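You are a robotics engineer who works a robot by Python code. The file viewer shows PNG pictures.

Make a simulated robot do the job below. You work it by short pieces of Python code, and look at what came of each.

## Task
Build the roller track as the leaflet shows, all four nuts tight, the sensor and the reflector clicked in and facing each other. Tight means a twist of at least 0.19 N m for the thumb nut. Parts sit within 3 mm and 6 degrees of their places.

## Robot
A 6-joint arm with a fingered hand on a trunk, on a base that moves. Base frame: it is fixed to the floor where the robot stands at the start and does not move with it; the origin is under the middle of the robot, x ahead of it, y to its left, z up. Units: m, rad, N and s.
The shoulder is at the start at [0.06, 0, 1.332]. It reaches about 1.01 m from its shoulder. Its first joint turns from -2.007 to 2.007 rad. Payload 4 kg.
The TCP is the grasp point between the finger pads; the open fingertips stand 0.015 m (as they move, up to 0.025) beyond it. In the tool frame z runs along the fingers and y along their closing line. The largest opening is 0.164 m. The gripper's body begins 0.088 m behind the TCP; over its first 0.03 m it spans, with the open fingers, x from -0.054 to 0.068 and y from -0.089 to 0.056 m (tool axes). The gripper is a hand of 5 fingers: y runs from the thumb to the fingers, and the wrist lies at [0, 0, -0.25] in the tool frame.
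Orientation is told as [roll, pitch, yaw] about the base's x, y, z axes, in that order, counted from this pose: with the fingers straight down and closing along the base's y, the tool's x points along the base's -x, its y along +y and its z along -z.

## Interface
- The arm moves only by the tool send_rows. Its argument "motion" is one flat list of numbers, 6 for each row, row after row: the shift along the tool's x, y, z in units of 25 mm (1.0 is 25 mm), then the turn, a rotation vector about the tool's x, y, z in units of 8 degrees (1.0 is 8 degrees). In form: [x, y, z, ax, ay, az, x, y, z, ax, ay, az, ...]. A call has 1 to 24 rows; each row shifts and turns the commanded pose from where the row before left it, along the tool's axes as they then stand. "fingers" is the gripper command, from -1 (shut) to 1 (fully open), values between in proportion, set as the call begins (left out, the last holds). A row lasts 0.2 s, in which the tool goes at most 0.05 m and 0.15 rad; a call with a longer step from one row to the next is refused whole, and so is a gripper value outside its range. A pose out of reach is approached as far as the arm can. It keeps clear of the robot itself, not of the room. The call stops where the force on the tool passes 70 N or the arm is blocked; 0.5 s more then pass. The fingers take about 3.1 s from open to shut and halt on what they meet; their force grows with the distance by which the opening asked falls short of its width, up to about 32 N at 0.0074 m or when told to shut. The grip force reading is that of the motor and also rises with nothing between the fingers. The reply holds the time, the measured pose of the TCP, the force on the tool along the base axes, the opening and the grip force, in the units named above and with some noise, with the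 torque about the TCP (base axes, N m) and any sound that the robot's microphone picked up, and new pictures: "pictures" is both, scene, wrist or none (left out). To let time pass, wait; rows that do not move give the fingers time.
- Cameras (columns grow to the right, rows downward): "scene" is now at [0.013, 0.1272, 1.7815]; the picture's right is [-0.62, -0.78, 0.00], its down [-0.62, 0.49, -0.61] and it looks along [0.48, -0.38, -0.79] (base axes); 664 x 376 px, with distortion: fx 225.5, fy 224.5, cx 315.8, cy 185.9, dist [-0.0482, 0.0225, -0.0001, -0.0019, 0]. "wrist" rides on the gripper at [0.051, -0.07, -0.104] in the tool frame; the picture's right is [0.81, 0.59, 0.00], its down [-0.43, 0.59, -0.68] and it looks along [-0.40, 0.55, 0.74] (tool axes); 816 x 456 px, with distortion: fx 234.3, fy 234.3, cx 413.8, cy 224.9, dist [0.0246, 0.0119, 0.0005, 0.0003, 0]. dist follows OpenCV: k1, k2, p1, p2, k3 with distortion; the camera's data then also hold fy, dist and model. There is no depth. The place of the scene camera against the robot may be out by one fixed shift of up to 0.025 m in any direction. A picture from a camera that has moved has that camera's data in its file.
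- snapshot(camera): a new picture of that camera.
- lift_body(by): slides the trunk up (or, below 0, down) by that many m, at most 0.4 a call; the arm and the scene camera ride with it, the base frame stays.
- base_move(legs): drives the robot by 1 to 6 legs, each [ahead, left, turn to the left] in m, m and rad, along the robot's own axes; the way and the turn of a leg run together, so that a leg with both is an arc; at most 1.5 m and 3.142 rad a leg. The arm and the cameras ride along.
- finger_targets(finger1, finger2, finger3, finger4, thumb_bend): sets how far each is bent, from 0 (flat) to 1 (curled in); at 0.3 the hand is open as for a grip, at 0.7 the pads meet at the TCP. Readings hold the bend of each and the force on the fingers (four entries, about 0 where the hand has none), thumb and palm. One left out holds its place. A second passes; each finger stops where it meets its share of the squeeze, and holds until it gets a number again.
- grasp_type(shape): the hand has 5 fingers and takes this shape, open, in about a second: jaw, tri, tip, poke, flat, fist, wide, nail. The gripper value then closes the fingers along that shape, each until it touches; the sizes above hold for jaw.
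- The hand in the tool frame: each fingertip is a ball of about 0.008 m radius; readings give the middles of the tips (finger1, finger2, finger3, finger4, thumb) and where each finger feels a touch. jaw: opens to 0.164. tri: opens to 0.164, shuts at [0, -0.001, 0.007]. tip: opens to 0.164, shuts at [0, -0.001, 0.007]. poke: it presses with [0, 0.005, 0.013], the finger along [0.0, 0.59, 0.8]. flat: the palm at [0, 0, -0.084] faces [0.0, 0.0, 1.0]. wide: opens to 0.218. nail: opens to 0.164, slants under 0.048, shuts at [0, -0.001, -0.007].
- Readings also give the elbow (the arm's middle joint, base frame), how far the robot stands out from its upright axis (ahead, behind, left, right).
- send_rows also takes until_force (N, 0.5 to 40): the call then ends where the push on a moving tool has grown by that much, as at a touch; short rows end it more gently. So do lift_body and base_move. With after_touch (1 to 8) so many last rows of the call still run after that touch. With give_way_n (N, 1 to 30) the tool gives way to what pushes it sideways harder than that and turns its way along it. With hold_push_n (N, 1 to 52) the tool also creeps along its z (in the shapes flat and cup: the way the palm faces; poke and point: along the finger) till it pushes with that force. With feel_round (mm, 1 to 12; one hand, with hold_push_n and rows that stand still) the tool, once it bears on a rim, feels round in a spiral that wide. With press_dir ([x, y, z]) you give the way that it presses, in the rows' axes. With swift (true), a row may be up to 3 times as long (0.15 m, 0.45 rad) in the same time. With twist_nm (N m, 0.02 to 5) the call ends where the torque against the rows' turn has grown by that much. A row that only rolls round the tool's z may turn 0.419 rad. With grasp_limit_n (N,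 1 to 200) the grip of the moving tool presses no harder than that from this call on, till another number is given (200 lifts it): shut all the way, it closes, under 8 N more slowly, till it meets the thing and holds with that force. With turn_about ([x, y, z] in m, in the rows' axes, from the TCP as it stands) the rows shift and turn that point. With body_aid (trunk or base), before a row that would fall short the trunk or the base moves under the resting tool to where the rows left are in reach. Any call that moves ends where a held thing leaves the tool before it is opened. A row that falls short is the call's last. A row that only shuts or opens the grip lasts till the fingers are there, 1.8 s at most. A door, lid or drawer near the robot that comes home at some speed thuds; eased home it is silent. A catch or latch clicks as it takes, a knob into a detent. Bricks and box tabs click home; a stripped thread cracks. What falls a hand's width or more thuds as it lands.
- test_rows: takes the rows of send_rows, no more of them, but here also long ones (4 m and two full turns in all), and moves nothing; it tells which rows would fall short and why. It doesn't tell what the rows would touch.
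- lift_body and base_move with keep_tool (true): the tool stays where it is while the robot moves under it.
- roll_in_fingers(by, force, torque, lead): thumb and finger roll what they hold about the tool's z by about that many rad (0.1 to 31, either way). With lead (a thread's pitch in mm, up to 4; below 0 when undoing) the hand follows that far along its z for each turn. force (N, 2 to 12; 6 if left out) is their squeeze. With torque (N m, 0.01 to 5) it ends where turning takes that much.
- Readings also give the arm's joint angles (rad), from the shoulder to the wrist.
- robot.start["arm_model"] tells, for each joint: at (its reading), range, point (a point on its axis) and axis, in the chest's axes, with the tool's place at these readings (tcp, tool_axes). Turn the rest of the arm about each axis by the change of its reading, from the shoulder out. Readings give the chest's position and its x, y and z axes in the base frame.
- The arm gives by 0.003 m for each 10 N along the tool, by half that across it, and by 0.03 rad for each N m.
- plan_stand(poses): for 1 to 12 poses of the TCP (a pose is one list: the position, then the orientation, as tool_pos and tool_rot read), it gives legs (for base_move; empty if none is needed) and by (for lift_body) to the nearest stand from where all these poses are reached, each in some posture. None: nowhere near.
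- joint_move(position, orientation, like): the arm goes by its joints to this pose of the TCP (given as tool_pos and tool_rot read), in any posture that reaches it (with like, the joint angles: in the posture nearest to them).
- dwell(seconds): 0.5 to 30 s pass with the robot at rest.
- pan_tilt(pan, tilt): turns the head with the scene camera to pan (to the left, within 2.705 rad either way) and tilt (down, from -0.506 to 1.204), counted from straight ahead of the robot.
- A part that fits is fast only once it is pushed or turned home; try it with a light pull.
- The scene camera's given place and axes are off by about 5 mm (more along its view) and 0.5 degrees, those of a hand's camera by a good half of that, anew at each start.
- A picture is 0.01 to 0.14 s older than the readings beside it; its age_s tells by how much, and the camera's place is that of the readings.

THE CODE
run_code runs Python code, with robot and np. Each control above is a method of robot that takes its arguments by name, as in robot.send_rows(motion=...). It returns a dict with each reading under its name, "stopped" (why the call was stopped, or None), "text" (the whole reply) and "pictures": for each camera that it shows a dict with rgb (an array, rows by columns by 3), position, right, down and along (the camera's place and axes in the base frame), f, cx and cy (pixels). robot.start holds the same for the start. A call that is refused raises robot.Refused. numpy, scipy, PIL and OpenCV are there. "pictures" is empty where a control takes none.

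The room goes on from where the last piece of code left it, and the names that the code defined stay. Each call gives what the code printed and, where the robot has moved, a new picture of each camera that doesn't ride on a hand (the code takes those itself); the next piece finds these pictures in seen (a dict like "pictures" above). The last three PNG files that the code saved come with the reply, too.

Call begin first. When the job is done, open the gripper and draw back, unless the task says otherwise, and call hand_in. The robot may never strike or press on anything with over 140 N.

Request:
begin()

```text
The code runs in /workdir/runs/start0.
time_s: 0.0
tool_pos: [0.3238, -0.3634, 1.1277]
tool_rot: [0.0, 0.0, 0.0]
ft_force: [0.3, 0.0, 1.0]
wrist_torque: [0.0, 0.0, -0.01]
width: 0.164
grip_force: 0.1
shape: jaw
bend: [0.3, 0.3, 0.3, 0.3, 0.3]
finger forces: [0.0, 0.0, 0.0, 0.1, 0.0, 0.0]
fingertips: [[0.0852, -0.0284, 0.0074], [0.0526, 0.0731, 0.0069], [-0.0535, 0.0726, 0.0079], [-0.0857, -0.028, 0.0075], [0.0003, -0.0894, 0.0068]]
joint angles: [0.942, 0.325, 0.0, 2.086, 0.0, 0.731, -2.513]
elbow: [0.1484, -0.1231, 1.654]
trunk travel left (down, up): [-0.86, 0.13]
robot x, y, heading: [0.002, 0.0007, -0.0]
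stands out: [0.421, 0.308, 0.308, 0.462]
chest position: [-0.0004, -0.0004, 1.3315]
chest axes: [[1.0, 0.0, -0.0006], [0.0, 1.0, 0.0005], [0.0006, -0.0005, 1.0]]
head pan, tilt: [-0.674, 0.915]
at 0 s; pictures: scene
```

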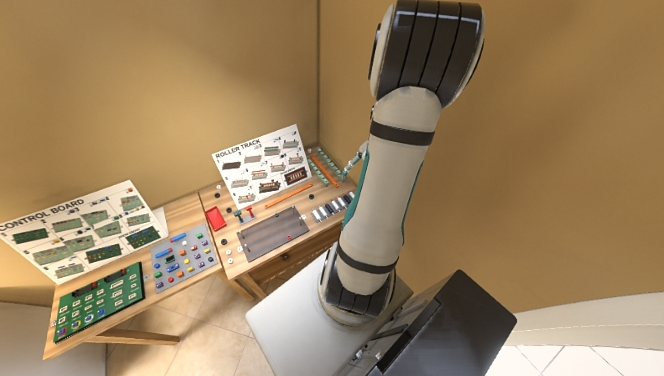

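```python
import json
from PIL import Image
for k,v in robot.start.items():
    if k not in('pictures','text'): print(k,v)
for c,p in robot.start['pictures'].items():
    print(c,{k:v for k,v in p.items() if k!='rgb'})
r=robot.snapshot(camera='wrist')
print(r.keys())
p=r['pictures']['wrist']
print({k:v for k,v in p.items() if k!='rgb'})
Image.fromarray(p['rgb']).resize((1632,912),Image.LANCZOS).save('w.png')
s=robot.start['pictures']['scene']['rgb']
Image.fromarray(s).crop((180,110,400,300)).resize((1320,1140),Image.LANCZOS).save('s.png')
import time
```

```text
stopped None
time_s 0.0
tool_pos [0.3238, -0.3634, 1.1277]
tool_rot [0.0, 0.0, 0.0]
ft_force [0.3, 0.0, 1.0]
wrist_torque [0.0, 0.0, -0.01]
width 0.164
grip_force 0.1
shape jaw
bend [0.3, 0.3, 0.3, 0.3, 0.3]
finger forces [0.0, 0.0, 0.0, 0.1, 0.0, 0.0]
fingertips [[0.0852, -0.0284, 0.0074], [0.0526, 0.0731, 0.0069], [-0.0535, 0.0726, 0.0079], [-0.0857, -0.028, 0.0075], [0.0003, -0.0894, 0.0068]]
joint angles [0.942, 0.325, 0.0, 2.086, 0.0, 0.731, -2.513]
elbow [0.1484, -0.1231, 1.654]
trunk travel left (down, up) [-0.86, 0.13]
robot x, y, heading [0.002, 0.0007, -0.0]
stands out [0.421, 0.308, 0.308, 0.462]
chest position [-0.0004, -0.0004, 1.3315]
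chest axes [[1.0, 0.0, -0.0006], [0.0, 1.0, 0.0005], [0.0006, -0.0005, 1.0]]
head pan, tilt [-0.674, 0.915]
arm_model {'at': [0.94195, 0.32411, 0.0, 2.08619, -0.00017, 0.73112, -2.51258], 'range': [[-1.95477, 1.95477], [-0.31416, 2.70526], [0.0, 0.0], [0.03491, 2.56563], [-2.86234, 2.86234], [-1.41372, 1.41372], [-3.00197, 3.00197]], 'point': [[0.0593, 0.0006, -0.0996], [0.0592, 0.0006, 0.0004], [0.079, -0.0266, 0.1007], [0.1468, -0.12, 0.3224], [0.2147, -0.2133, 0.2523], [0.3228, -0.3618, 0.0478], [0.3229, -0.3619, -0.0222]], 'axis': [[0.0006, -0.0005, -1.0], [0.8087, 0.5882, 0.0002], [0.0, 0.0, 0.0], [0.8087, 0.5882, 0.0002], [0.3932, -0.5403, -0.7439], [0.8086, 0.5883, 0.0001], [0.0005, -0.0005, -1.0]], 'slides': [False, False, False, False, False, False, False], 'tcp': [0.323, -0.362, -0.2022], 'tool_axes': [[-1.0, 0.0, -0.0005], [0.0, 1.0, -0.0005], [0.0005, -0.0005, -1.0]]}
scene {'position': array([0.013 , 0.1272, 1.7815]), 'right': array([-0.6236, -0.7817,  0.    ]), 'down': array([-0.6197,  0.4943, -0.6097]), 'along': array([ 0.4766, -0.3802, -0.7927]), 'f': 225.5, 'cx': 315.8, 'cy': 185.9, 'fy': 224.5, 'dist': array([-0.0482,  0.0225, -0.0001, -0.0019,  0.    ]), 'model': 'radial', 'age_s': 0.13}
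wrist {'position': array([ 0.2733, -0.4337,  1.2334]), 'right': array([-0.8083,  0.5888,  0.    ]), 'down': array([0.4335, 0.5951, 0.6767]), 'along': array([ 0.3984,  0.547 , -0.7363]), 'f': 234.3, 'cx': 413.8, 'cy': 224.9, 'fy': 234.3, 'dist': array([0.0246, 0.0119, 0.0005, 0.0003, 0.    ]), 'model': 'radial', 'age_s': 0.114}
dict_keys(['stopped', 'text', 'taken', 'pictures'])
{'position': array([ 0.2733, -0.4337,  1.2334]), 'right': array([-0.8083,  0.5888,  0.    ]), 'down': array([0.4335, 0.5951, 0.6767]), 'along': array([ 0.3984,  0.547 , -0.7363]), 'f': 234.3, 'cx': 413.8, 'cy': 224.9, 'fy': 234.3, 'dist': array([0.0246, 0.0119, 0.0005, 0.0003, 0.    ]), 'model': 'radial', 'age_s': 0.114}
at 0 s; pictures: w.png, s.png
```

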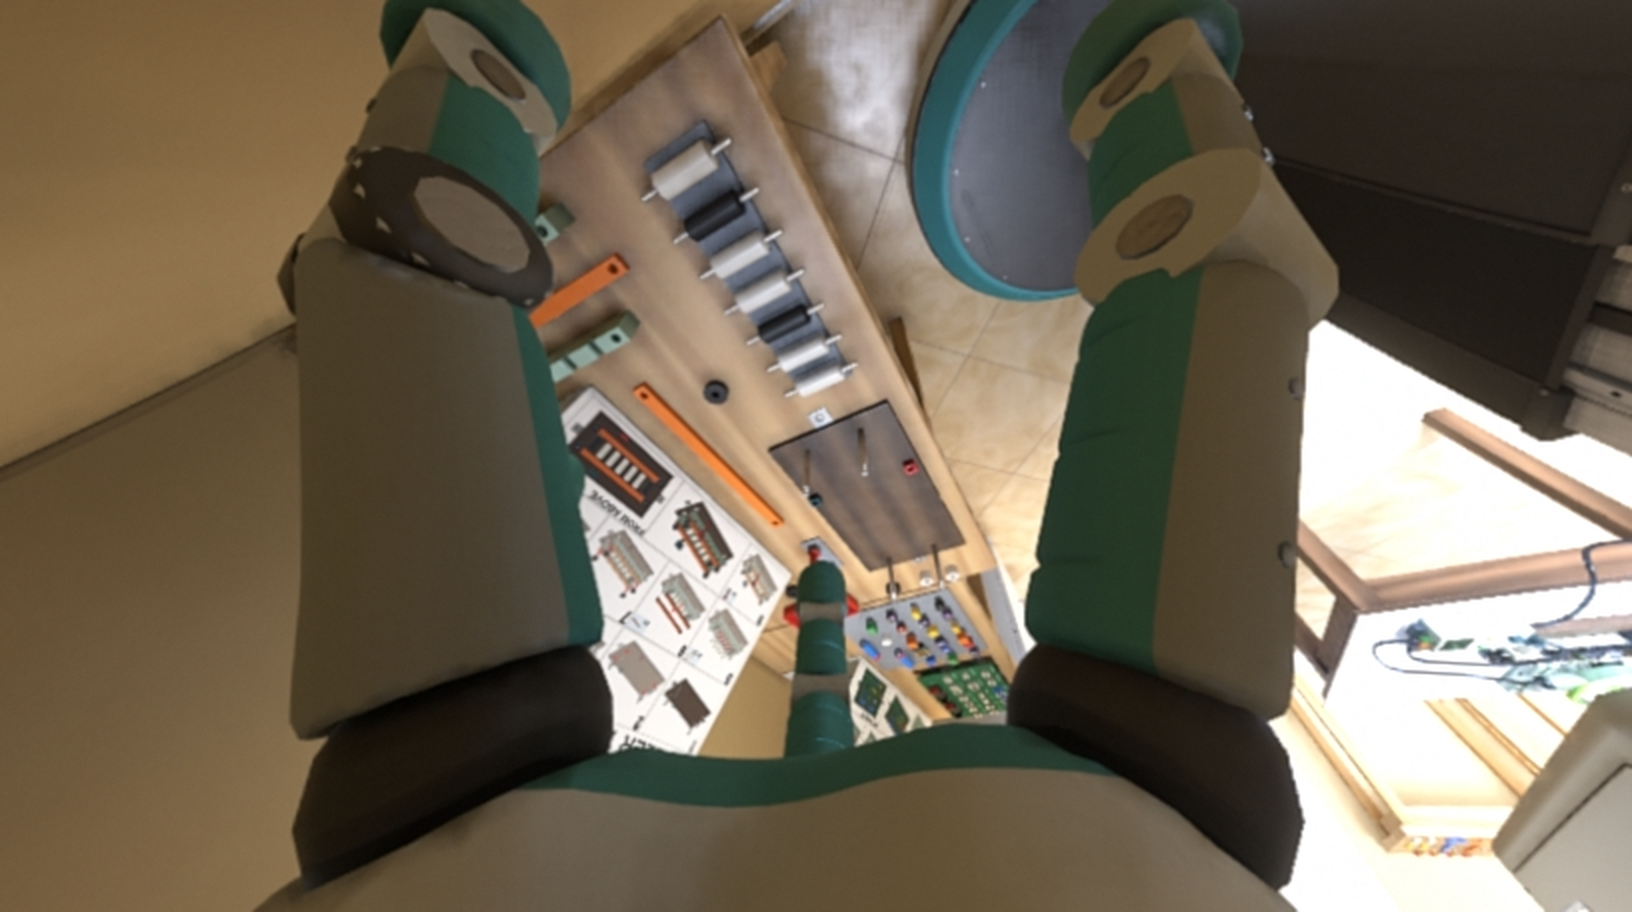

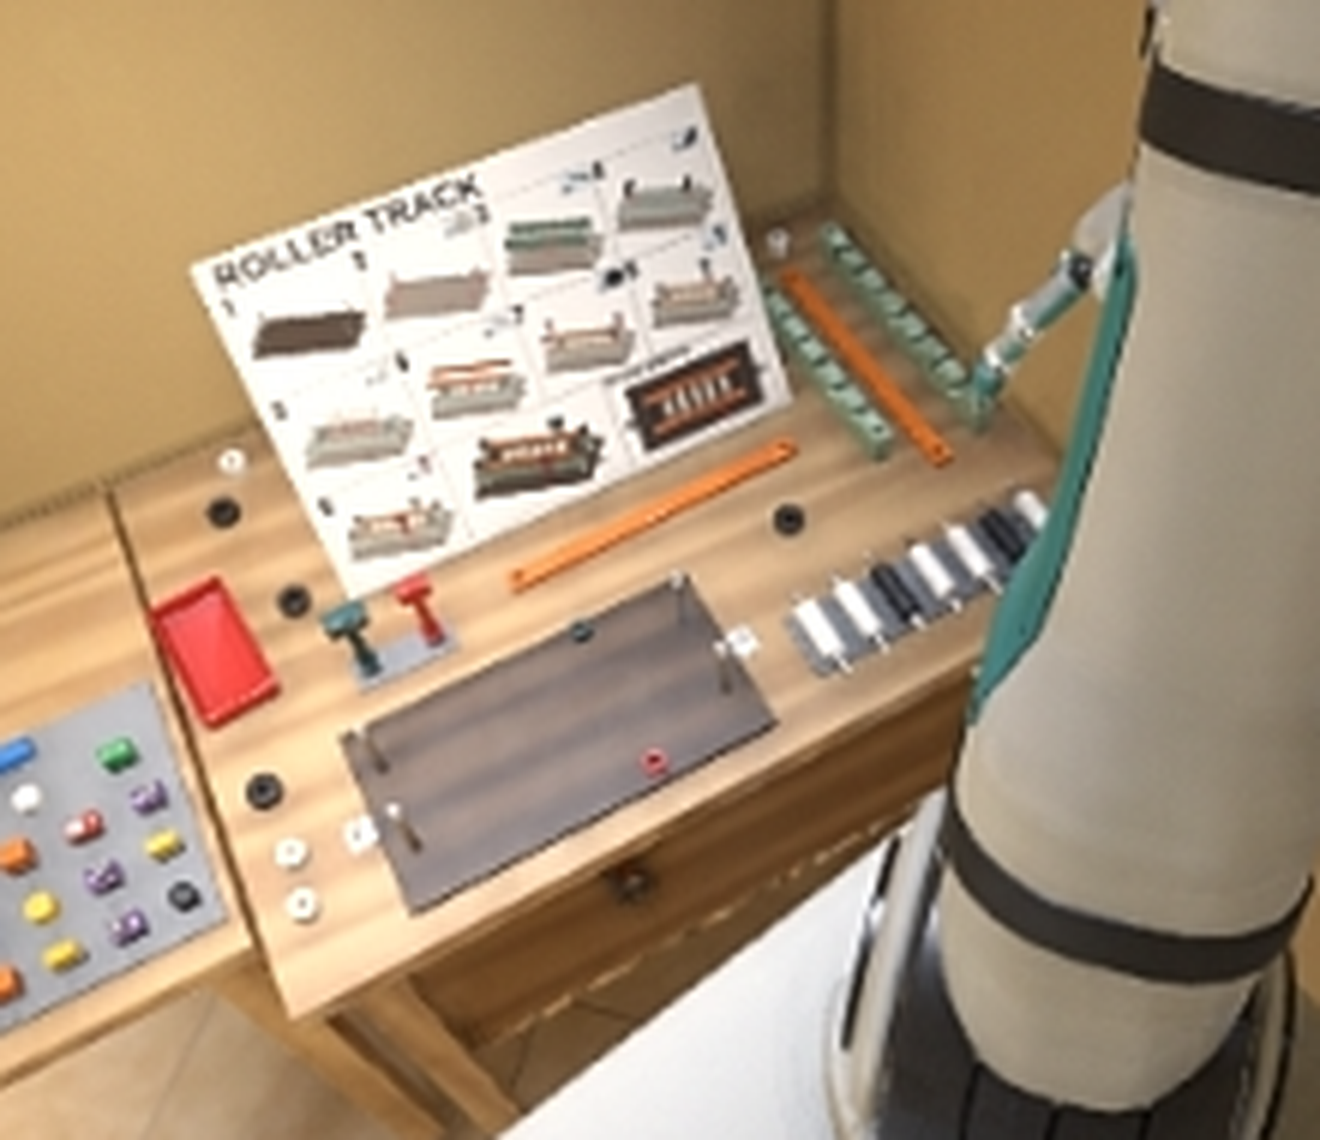

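```python
lib = r'''
import numpy as np, cv2, pickle, time
from PIL import Image, ImageDraw
from scipy.spatial.transform import Rotation as Rot
np.set_printoptions(precision=4,suppress=True,linewidth=160)
R0=np.diag([-1.,1,-1])
def rpy2R(rpy): return Rot.from_euler('xyz',rpy).as_matrix()@R0
def R2rpy(R): return Rot.from_matrix(R@R0.T).as_euler('xyz')
def Kd(p): return np.array([[p['f'],0,p['cx']],[0,p['fy'],p['cy']],[0,0,1.]]),np.array(p['dist'],float)
def camR(p):
    M=np.array([p['right'],p['down'],p['along']],float).T
    u,s,vt=np.linalg.svd(M); return u@vt
def ray(p,uv):
    K,d=Kd(p)
    x=cv2.undistortPointsIter(np.array(uv,float).reshape(-1,1,2),K,d,None,None,(3,100,1e-10)).reshape(-1,2)
    v=np.c_[x,np.ones(len(x))]@camR(p).T
    v/=np.linalg.norm(v,axis=1)[:,None]
    return v[0] if np.ndim(uv)==1 else v
def onz(p,uv,z):
    v=ray(p,uv); o=np.array(p['position'])
    if v.ndim==1: return o+v*(z-o[2])/v[2]
    return o+v*((z-o[2])/v[:,2])[:,None]
def proj(p,X):
    K,d=Kd(p); X=np.array(X,float)
    c=(X.reshape(-1,3)-p['position'])@camR(p)
    x=c[:,0]/c[:,2];y=c[:,1]/c[:,2];r2=x*x+y*y
    k=1+d[0]*r2+d[1]*r2*r2
    xd=x*k+2*d[2]*x*y+d[3]*(r2+2*x*x); yd=y*k+d[2]*(r2+2*y*y)+2*d[3]*x*y
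    uv=np.c_[K[0,0]*xd+K[0,2],K[1,1]*yd+K[1,2]]
    uv[c[:,2]<=1e-4]=-1e4
    return uv[0] if X.ndim==1 else uv
def tri(obs):
    A=np.zeros((3,3));b=np.zeros(3)
    for p,uv in obs:
        v=ray(p,uv);M=np.eye(3)-np.outer(v,v);A+=M;b+=M@p['position']
    X=np.linalg.solve(A,b)
    return X,[np.round(proj(p,X)-uv,1) for p,uv in obs]
def plane_view(p,o,ex,ey,w,h,res):
    xs=(np.arange(int(w/res))+.5)*res; ys=(np.arange(int(h/res))+.5)*res
    X=np.array(o)+xs[None,:,None]*np.array(ex)+ys[:,None,None]*np.array(ey)
    uv=proj(p,X.reshape(-1,3)).reshape(len(ys),len(xs),2).astype(np.float32)
    return cv2.remap(p['rgb'],uv[...,0],uv[...,1],cv2.INTER_CUBIC)
def top(p,x0,x1,y0,y1,z,res=None,grid=0.01,name=None):
    # picture: up = +x, left = +y
    if res is None: res=max(x1-x0,y1-y0)/1200
    im=Image.fromarray(plane_view(p,[x1,y1,z],[0,-1,0],[-1,0,0],y1-y0,x1-x0,res))
    if grid:
        d=ImageDraw.Draw(im,'RGBA')
        for x in np.arange(np.ceil(x0/grid),np.floor(x1/grid)+1)*grid:
            v=(x1-x)/res; d.line([(0,v),(im.width,v)],fill=(0,255,255,70)); d.text((2,v),'%.3f'%x,fill=(255,255,0,255))
        for y in np.arange(np.ceil(y0/grid),np.floor(y1/grid)+1)*grid:
            u=(y1-y)/res; d.line([(u,0),(u,im.height)],fill=(0,255,255,70)); d.text((u+2,2),'%.3f'%y,fill=(255,255,0,255))
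    if name: im.save(name)
    return im
def crop(p,box,s,name=None,ticks=10):
    im=Image.fromarray(p['rgb']).crop(box); im=im.resize((int(im.width*s),int(im.height*s)),Image.BICUBIC)
    if ticks:
        d=ImageDraw.Draw(im,'RGBA')
        for u in range(-(-box[0]//ticks)*ticks,box[2],ticks):
            x=(u-box[0]+.5)*s; d.line([(x,0),(x,8)],fill=(0,255,255,255)); d.text((x+2,8),str(u),fill=(255,255,0,255))
        for v in range(-(-box[1]//ticks)*ticks,box[3],ticks):
            y=(v-box[1]+.5)*s; d.line([(0,y),(8,y)],fill=(0,255,255,255)); d.text((10,y-4),str(v),fill=(255,255,0,255))
    if name: im.save(name)
    return im
'''
open('lib.py','w').write(lib); exec(lib)
S0=robot.start['pictures']['scene']; W0=robot.start['pictures']['wrist']
def sc(u,v): return (180+u/6-.5,110+v/6-.5)
def wc(u,v): return (u/2-.5,v/2-.5)
for n,a,b in [('red',(654,762),(910,466)),('nut',(789,519),(716,391)),('corner',(778,722),(888,401)),('corner2',(412,914),(965,543)),('strip',(795,446),(641,387))]:
    print(n,tri([(S0,sc(*a)),(W0,wc(*b))]))
```

```text
red (array([ 0.4323, -0.0511,  0.8261]), [array([0.5, 0.6]), array([-1.1,  1. ])])
nut (array([ 0.546 , -0.2693,  0.825 ]), [array([0.4, 0.9]), array([-1.8,  1.6])])
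corner (array([ 0.4039, -0.1472,  0.82  ]), [array([0.4, 0.4]), array([-0.8,  0.8])])
corner2 (array([0.4499, 0.1507, 0.8117]), [array([0.3, 0.5]), array([-0.6,  0.6])])
strip (array([ 0.6038, -0.3205,  0.8281]), [array([0.3, 0.9]), array([-2.1,  1.5])])
at 0 s; pictures: none, as the robot has not moved
```

```python
top(S0,0.25,0.95,-0.7,0.4,0.815,grid=0.05,name='t.png')
for n,a in [('bl',(350,597)),('br',(792,401)),('tl',(192,265)),('tr',(696,85))]:
    print(n,onz(S0,sc(*a),0.815),onz(S0,sc(*a),1.0))
```

```text
bl [0.7234 0.062  0.815 ] [0.5874 0.0745 1.    ]
br [ 0.6621 -0.3598  0.815 ] [ 0.5378 -0.2666  1.    ]
tl [1.1887 0.0072 0.815 ] [0.9637 0.0302 1.    ]
tr [ 1.1069 -0.5665  0.815 ] [ 0.8975 -0.4337  1.    ]
at 0 s; pictures: t.png
```

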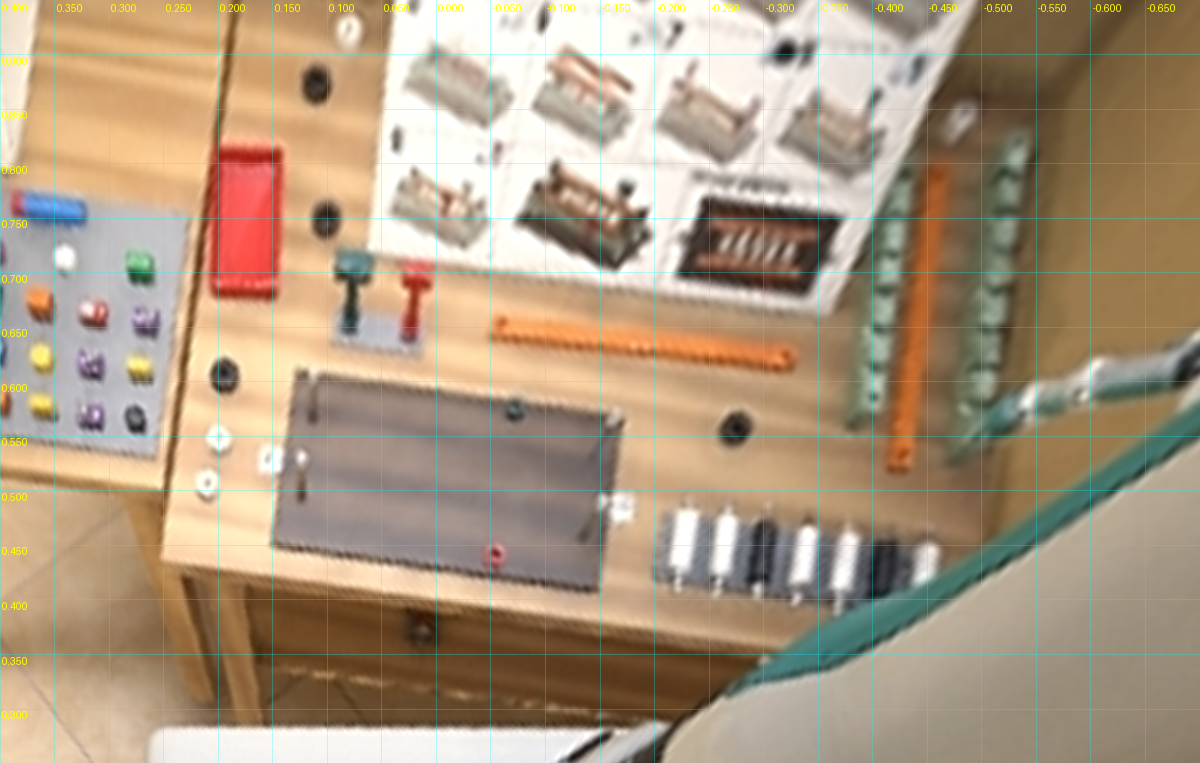

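```python
lib2 = r'''
ST={}
LOG=[]
def upd(r):
    if 'tool_pos' in r:
        ST['r']=r; ST['p']=np.array(r['tool_pos'],float); ST['R']=rpy2R(r['tool_rot'])
    return r
def show(r=None,extra=()):
    r=r or ST['r']
    s='t=%.1f pos=%s rpy=%s F=%s T=%s w=%.4f g=%.1f'%(r['time_s'],np.array(r['tool_pos']),np.round(np.degrees(r['tool_rot']),1),r['ft_force'],r['wrist_torque'],r['width'],r['grip_force'])
    if r.get('stopped'): s+=' STOP: '+str(r['stopped'])
    known={'time_s','tool_pos','tool_rot','ft_force','wrist_torque','width','grip_force','shape','bend','finger forces','fingertips','joint angles','elbow','trunk travel left (down, up)','robot x, y, heading','stands out','chest position','chest axes','head pan, tilt','stopped','text','pictures'}
    for k in r:
        if k not in known or k in extra: s+=' | %s: %s'%(k,r[k])
    print(s)
def rows_to(p0,Ra,p1,Rb,step=0.03,astep=0.12,n=None):
    rv=Rot.from_matrix(Ra.T@Rb).as_rotvec(); d=np.array(p1)-p0
    if n is None: n=max(1,int(np.ceil(max(np.linalg.norm(d)/step,np.linalg.norm(rv)/astep))))
    rows=[];R=Ra.copy();dR=Rot.from_rotvec(rv/n).as_matrix()
    for i in range(n):
        rows.append(list(R.T@d/n/0.025)+list(rv/n/np.radians(8))); R=R@dR
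    return rows
def flat(rows): return [float(x) for r in rows for x in r]
def send(rows,**kw):
    r=None
    for i in range(0,len(rows),24):
        r=upd(robot.send_rows(motion=flat(rows[i:i+24]),**kw))
        if r['stopped']: break
    return r
Z=[0.]*6
def go(p=None,R=None,step=0.03,astep=0.12,pad=0,**kw):
    p=ST['p'] if p is None else np.array(p,float); R=ST['R'] if R is None else R
    return send(rows_to(ST['p'],ST['R'],p,R,step,astep)+[Z]*pad,**kw)
def test(p,R):
    r=robot.test_rows(motion=flat(rows_to(ST['p'],ST['R'],p,R,n=12))); print(r['text']); return r
def rel(d,step=0.03,pad=0,**kw):
    return send(rows_to(ST['p'],ST['R'],ST['p']+np.array(d),ST['R'],step)+[Z]*pad,**kw)
def Ry(deg,roll=0,pitch=0): return rpy2R(np.radians([roll,pitch,deg]))
PICS={}
def snap(name,cam='wrist',n=1):
    ps=[robot.snapshot(camera=cam)['pictures'][cam] for i in range(n)]
    p=dict(ps[-1])
    if n>1:
        p['rgb']=np.mean([q['rgb'] for q in ps],0).round().astype(np.uint8)
        for k in('position','right','down','along'): p[k]=np.mean([q[k] for q in ps],0)
    p['tp']=ST['p'].copy();p['tR']=ST['R'].copy()
    PICS[name]=p; return p
def full(p,name='w.png',s=2,rot=False):
    im=Image.fromarray(p['rgb']); im=im.resize((int(im.width*s),int(im.height*s)),Image.BICUBIC)
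    if rot: im=im.rotate(180)
    im.save(name)
'''
open('lib2.py','w').write(lib2); exec(lib2)
upd(robot.start)
test([0.5,-0.15,1.12],Ry(-61.5))
show(go([0.5,-0.15,1.12],Ry(-61.5)),['joint angles'])
show(upd(robot.grasp_type(shape='fist')))
full(snap('a1'),rot=True)
```

```text
every row is in reach
fingertips at the last pose, as now bent (base frame): [[0.434, -0.088, 1.115], [0.538, -0.067, 1.115], [0.589, -0.161, 1.115], [0.516, -0.237, 1.115], [0.421, -0.192, 1.115]]
t=3.2 pos=[ 0.5003 -0.1517  1.123 ] rpy=[  0.    0.2 -61.4] F=[-1.0, 0.6, -0.6] T=[0.01, -0.01, -0.03] w=0.1640 g=0.2 | joint angles: [0.333, 0.372, 0.0, 2.033, 0.003, 0.737, -0.836] | joints allow a turn about the tool's z of: [3.84, -2.094]
t=4.8 pos=[ 0.5002 -0.1517  1.1228] rpy=[ -0.1   0.2 -61.4] F=[0.0, -0.4, 0.0] T=[0.01, 0.01, -0.02] w=0.0000 g=0.1
at 5 s; pictures: scene, w.png
```

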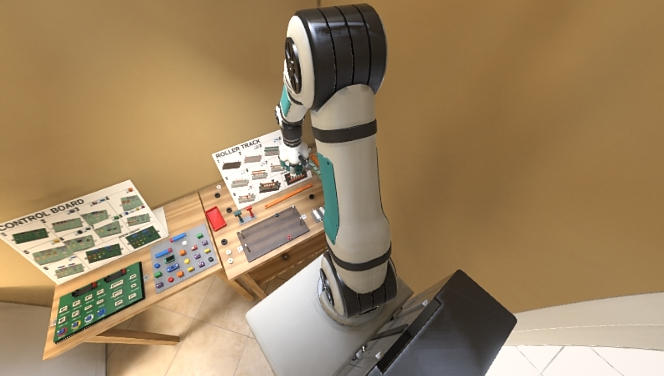

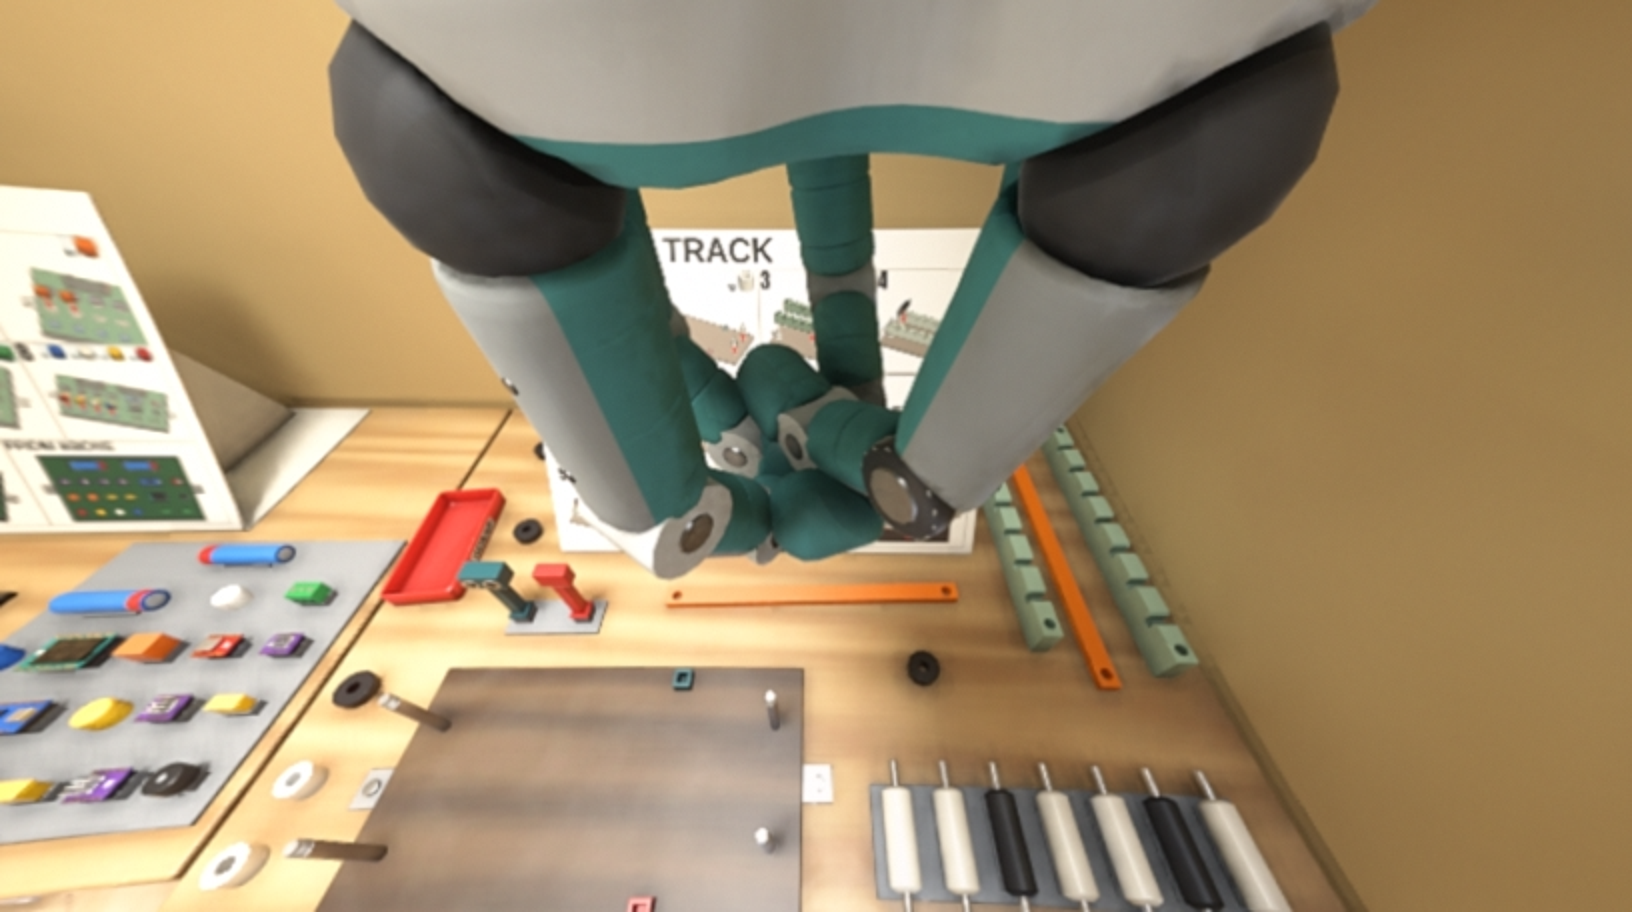

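```python
show(upd(robot.grasp_type(shape='wide')))
full(snap('a2',n=3),'w1.png',rot=True)
show(upd(robot.grasp_type(shape='tip')),['fingertips'])
full(snap('a3',n=3),'w2.png',rot=True)
```

```text
t=5.7 pos=[ 0.5002 -0.1517  1.1227] rpy=[ -0.1   0.2 -61.4] F=[-0.5, -0.9, -0.6] T=[0.03, 0.03, 0.03] w=0.1807 g=0.0
t=6.8 pos=[ 0.5003 -0.1517  1.1227] rpy=[ -0.1   0.2 -61.4] F=[-0.6, 0.1, 0.1] T=[0.01, 0.01, 0.01] w=0.1642 g=0.2 | fingertips: [[0.1131, -0.0375, -0.0116], [0.0527, 0.0719, 0.006], [-0.0537, 0.0727, 0.0055], [-0.113, -0.0363, -0.0112], [0.0002, -0.0896, 0.007]]
at 7 s; pictures: scene, w1.png, w2.png
```

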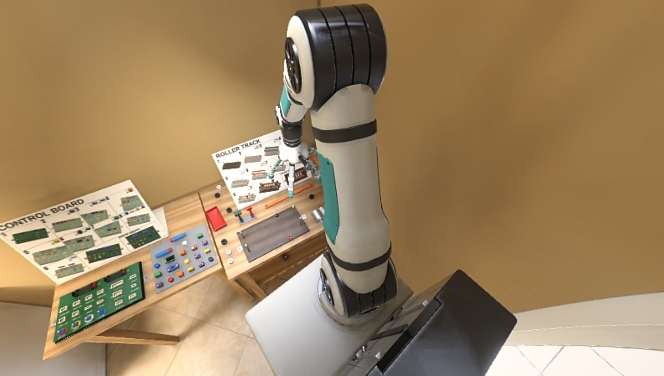

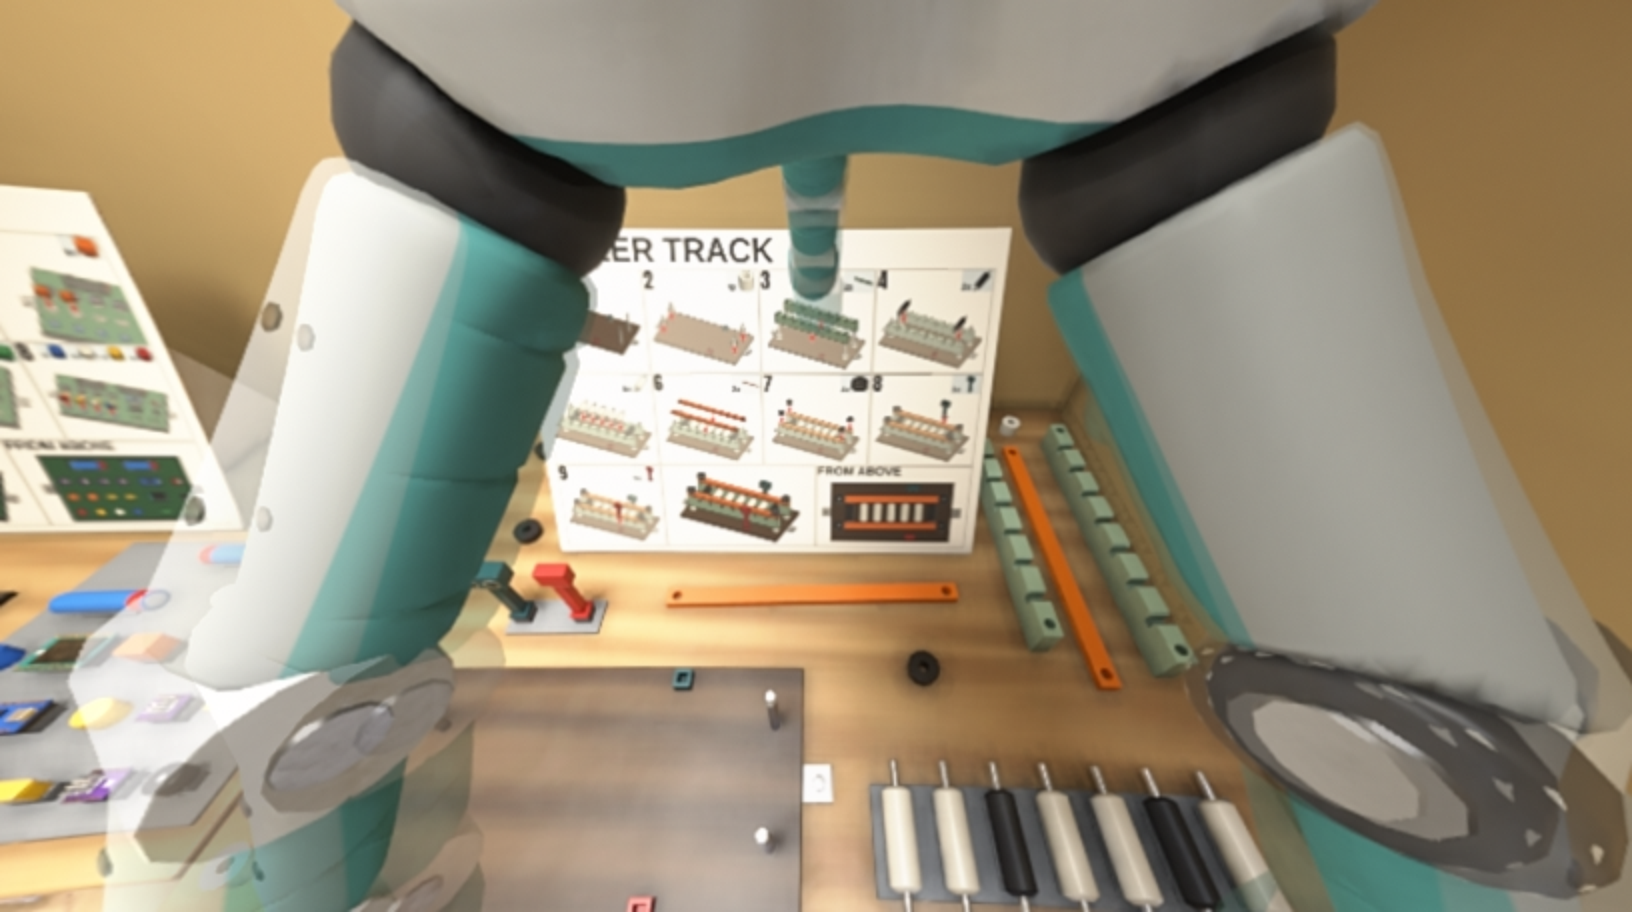

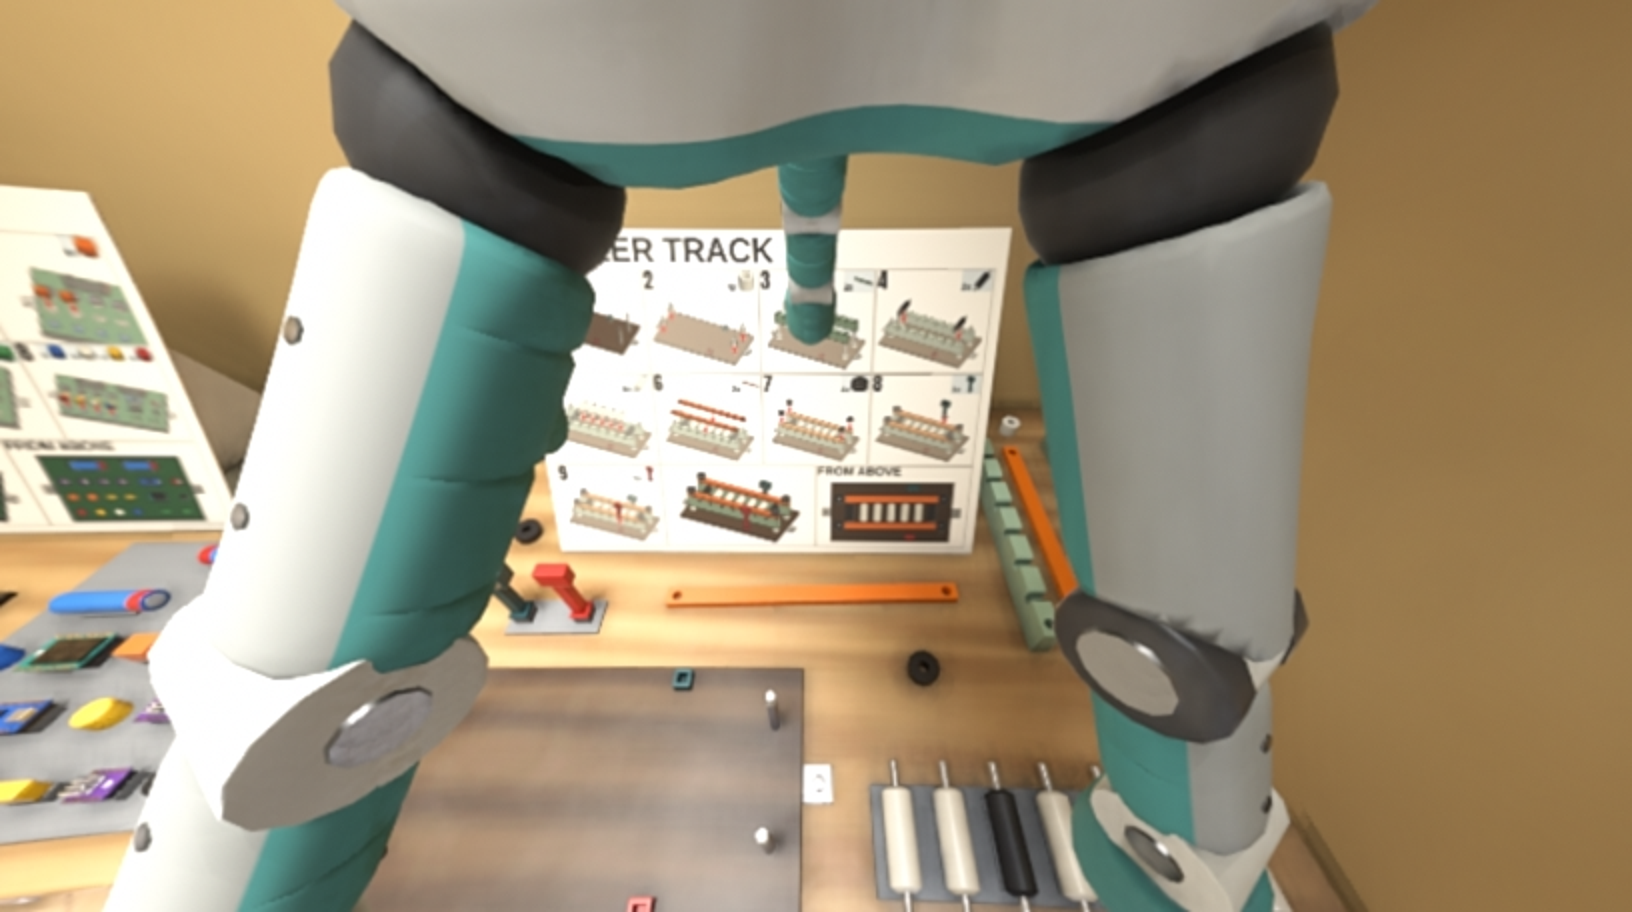

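```python
def rc(u,v): return (815.5-u/2,455.5-v/2)
A=PICS['a2']
for n,a,b in [('bl',(350,597),(561,551)),('br',(792,401),(973,553)),('tr',(696,85),(1011,228))]:
    print(n,tri([(S0,sc(*a)),(A,rc(*b))]))
for n,a,b in [('br',(592,387),(973,553)),('bl',(790,570),(561,551)),('nut',(716,391),(923,668)),('corner',(768,448),(804,668)),('red',(910,466),(642,907)),('teal',(815,499),(683,679))]:
    print(n,tri([(W0,wc(*a)),(A,rc(*b))]))
```

```text
bl (array([0.6967, 0.0633, 0.8361]), [array([1.1, 1.5]), array([0.5, 4.7])])
br (array([ 0.5628, -0.278 ,  0.9614]), [array([-1.2,  0.9]), array([-5.8,  1.1])])
tr (array([ 0.8437, -0.3946,  1.0489]), [array([-0.8,  0.2]), array([-2.5, -0. ])])
br (array([ 0.6495, -0.3455,  0.8109]), [array([ 1.5, -0.7]), array([-0.4,  1.6])])
bl (array([0.7291, 0.0874, 0.7806]), [array([ 1.2, -0.5]), array([-1. ,  1.9])])
nut (array([ 0.5476, -0.2619,  0.8073]), [array([ 1.6, -0.6]), array([-0.5,  2.2])])
corner (array([ 0.5624, -0.1599,  0.8008]), [array([ 1.2, -0.4]), array([-0.6,  1.9])])
red (array([ 0.4301, -0.0405,  0.815 ]), [array([ 1.3, -0.1]), array([-1.5,  3.4])])
teal (array([ 0.5648, -0.0576,  0.8104]), [array([ 1.5, -0.4]), array([-1.2,  2.7])])
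at 7 s; pictures: none, as the robot has not moved
```

```python
th=np.radians(-8.0); EX=np.array([np.cos(th),np.sin(th),0]); EY=np.array([-np.sin(th),np.cos(th),0]); EZ=np.array([0,0,1.])
show(upd(robot.grasp_type(shape='wide')))
LB=np.array([0.68,-0.14,0.812]); up=EX*np.sin(np.radians(37))+EZ*np.cos(np.radians(37)); nrm=-EX*np.cos(np.radians(37))+EZ*np.sin(np.radians(37))
p1=LB+up*0.12+nrm*0.19+EY*0.10; print(p1)
show(go(p1,Ry(-62),pad=2)); full(snap('b1',n=3),'w1.png',rot=True)
p1=LB+up*0.12+nrm*0.19-EY*0.08
show(go(p1,Ry(-62),pad=2)); full(snap('b2',n=3),'w2.png',rot=True)
```

```text
t=7.7 pos=[ 0.5003 -0.1517  1.1228] rpy=[ -0.1   0.2 -61.4] F=[0.1, -1.0, -0.3] T=[-0.01, -0.01, -0.03] w=0.2174 g=0.0
[ 0.6152 -0.0299  1.0222]
t=9.9 pos=[ 0.6147 -0.0274  1.018 ] rpy=[  0.1   0.  -61.8] F=[-0.1, -0.2, 0.6] T=[-0.01, 0.0, -0.01] w=0.2174 g=0.1 | mean force: [-0.13, 0.03, 0.03] | joints allow a turn about the tool's z of: [3.491, -2.443]
t=11.8 pos=[ 0.5895 -0.207   1.0235] rpy=[ -0.1  -0.1 -62.3] F=[0.2, 0.2, 0.0] T=[-0.02, -0.03, 0.0] w=0.2174 g=0.0 | mean force: [-0.25, -0.3, 0.07] | joints allow a turn about the tool's z of: [3.84, -2.094]
at 12 s; pictures: scene, w1.png, w2.png
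```

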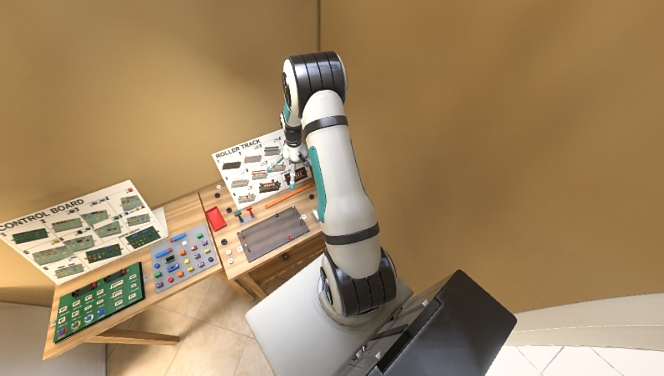

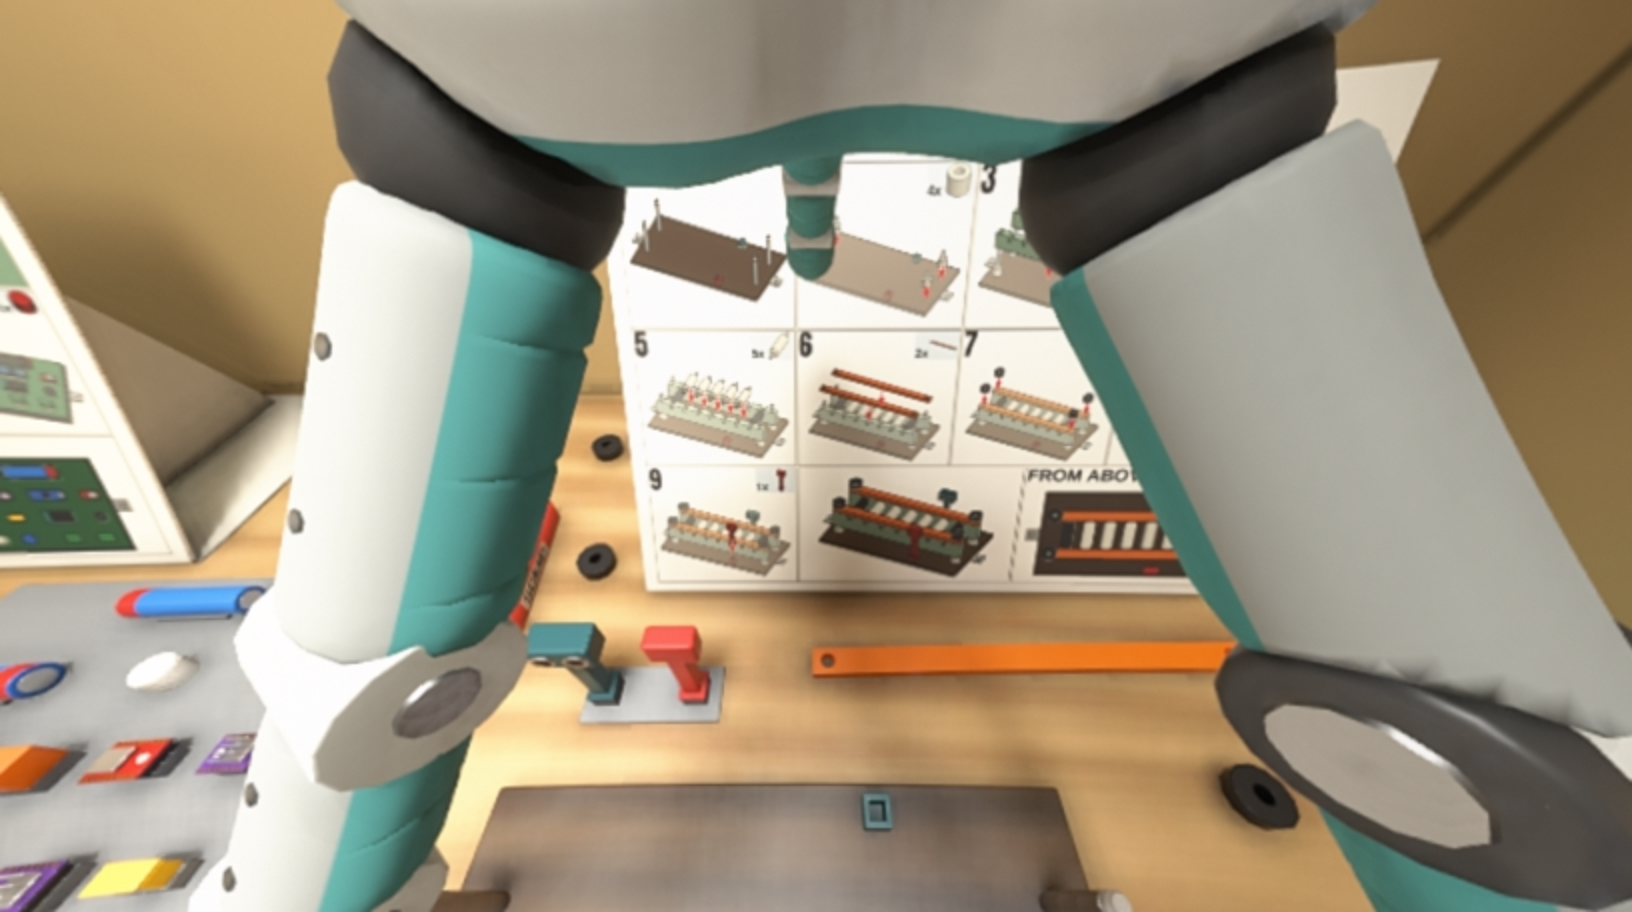

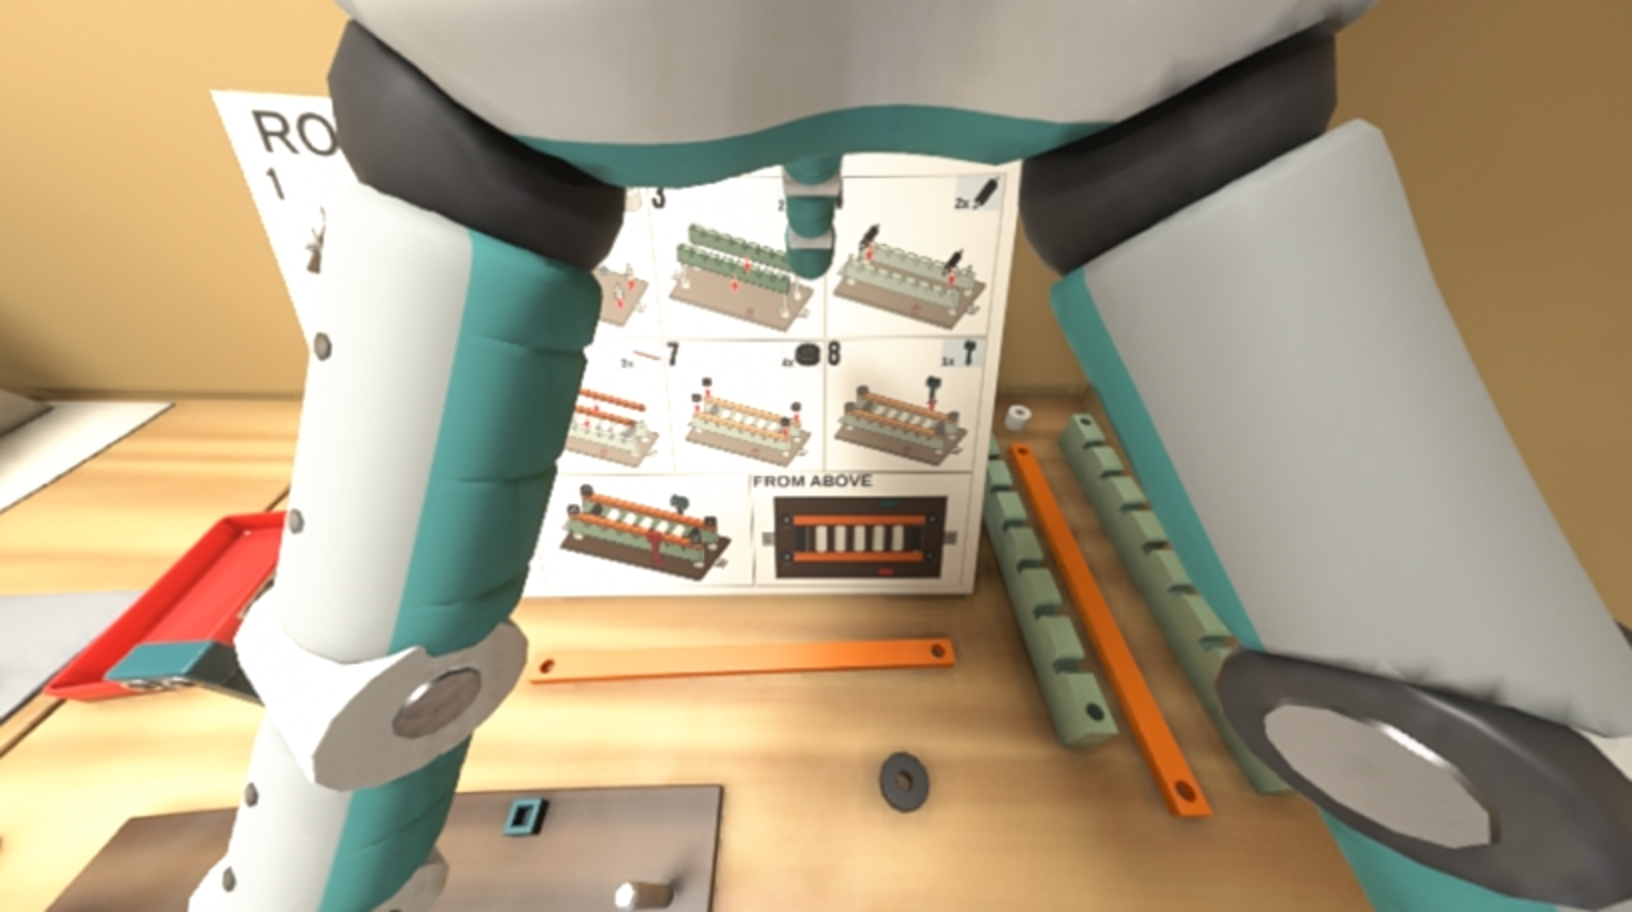

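```python
def rcrop(p,box,s,name):
    im=Image.fromarray(p['rgb']).rotate(180).crop([b//2 for b in box]); im.resize((int(im.width*s),int(im.height*s)),Image.LANCZOS).save(name)
rcrop(PICS['b1'],(610,150,1190,600),5,'w1.png')
rcrop(PICS['b2'],(540,160,1030,600),5,'w2.png')
B1=PICS['b1'];B2=PICS['b2']
print(tri([(B1,rc(1438,60)),(A,rc(1011,228))]))
print(tri([(B1,rc(647,591)),(A,rc(561,551))]))
print(tri([(B2,rc(973,594)),(A,rc(973,553))]))
print(tri([(B2,rc(754,474)),(A,rc(818,466)),(B1,rc(1026,468))]))
print(tri([(B2,rc(666,339)),(A,rc(761,375)),(B1,rc(962,330))]))
```

```text
(array([ 0.7986, -0.3632,  1.0685]), [array([ 0.1, -0.7]), array([0.1, 0.3])])
(array([0.7055, 0.074 , 0.8084]), [array([ 0.2, -0.3]), array([-0.1,  0.2])])
(array([ 0.6395, -0.3362,  0.8228]), [array([-1.,  0.]), array([ 0.7, -0. ])])
(array([ 0.7188, -0.1926,  0.8856]), [array([-0.3,  0.5]), array([0.3, 0.2]), array([-0.1, -0.7])])
(array([ 0.7691, -0.1466,  0.9634]), [array([ 0.5, -0. ]), array([-0.3,  0.6]), array([ 0.1, -0.8])])
at 12 s; pictures: w1.png, w2.png
```

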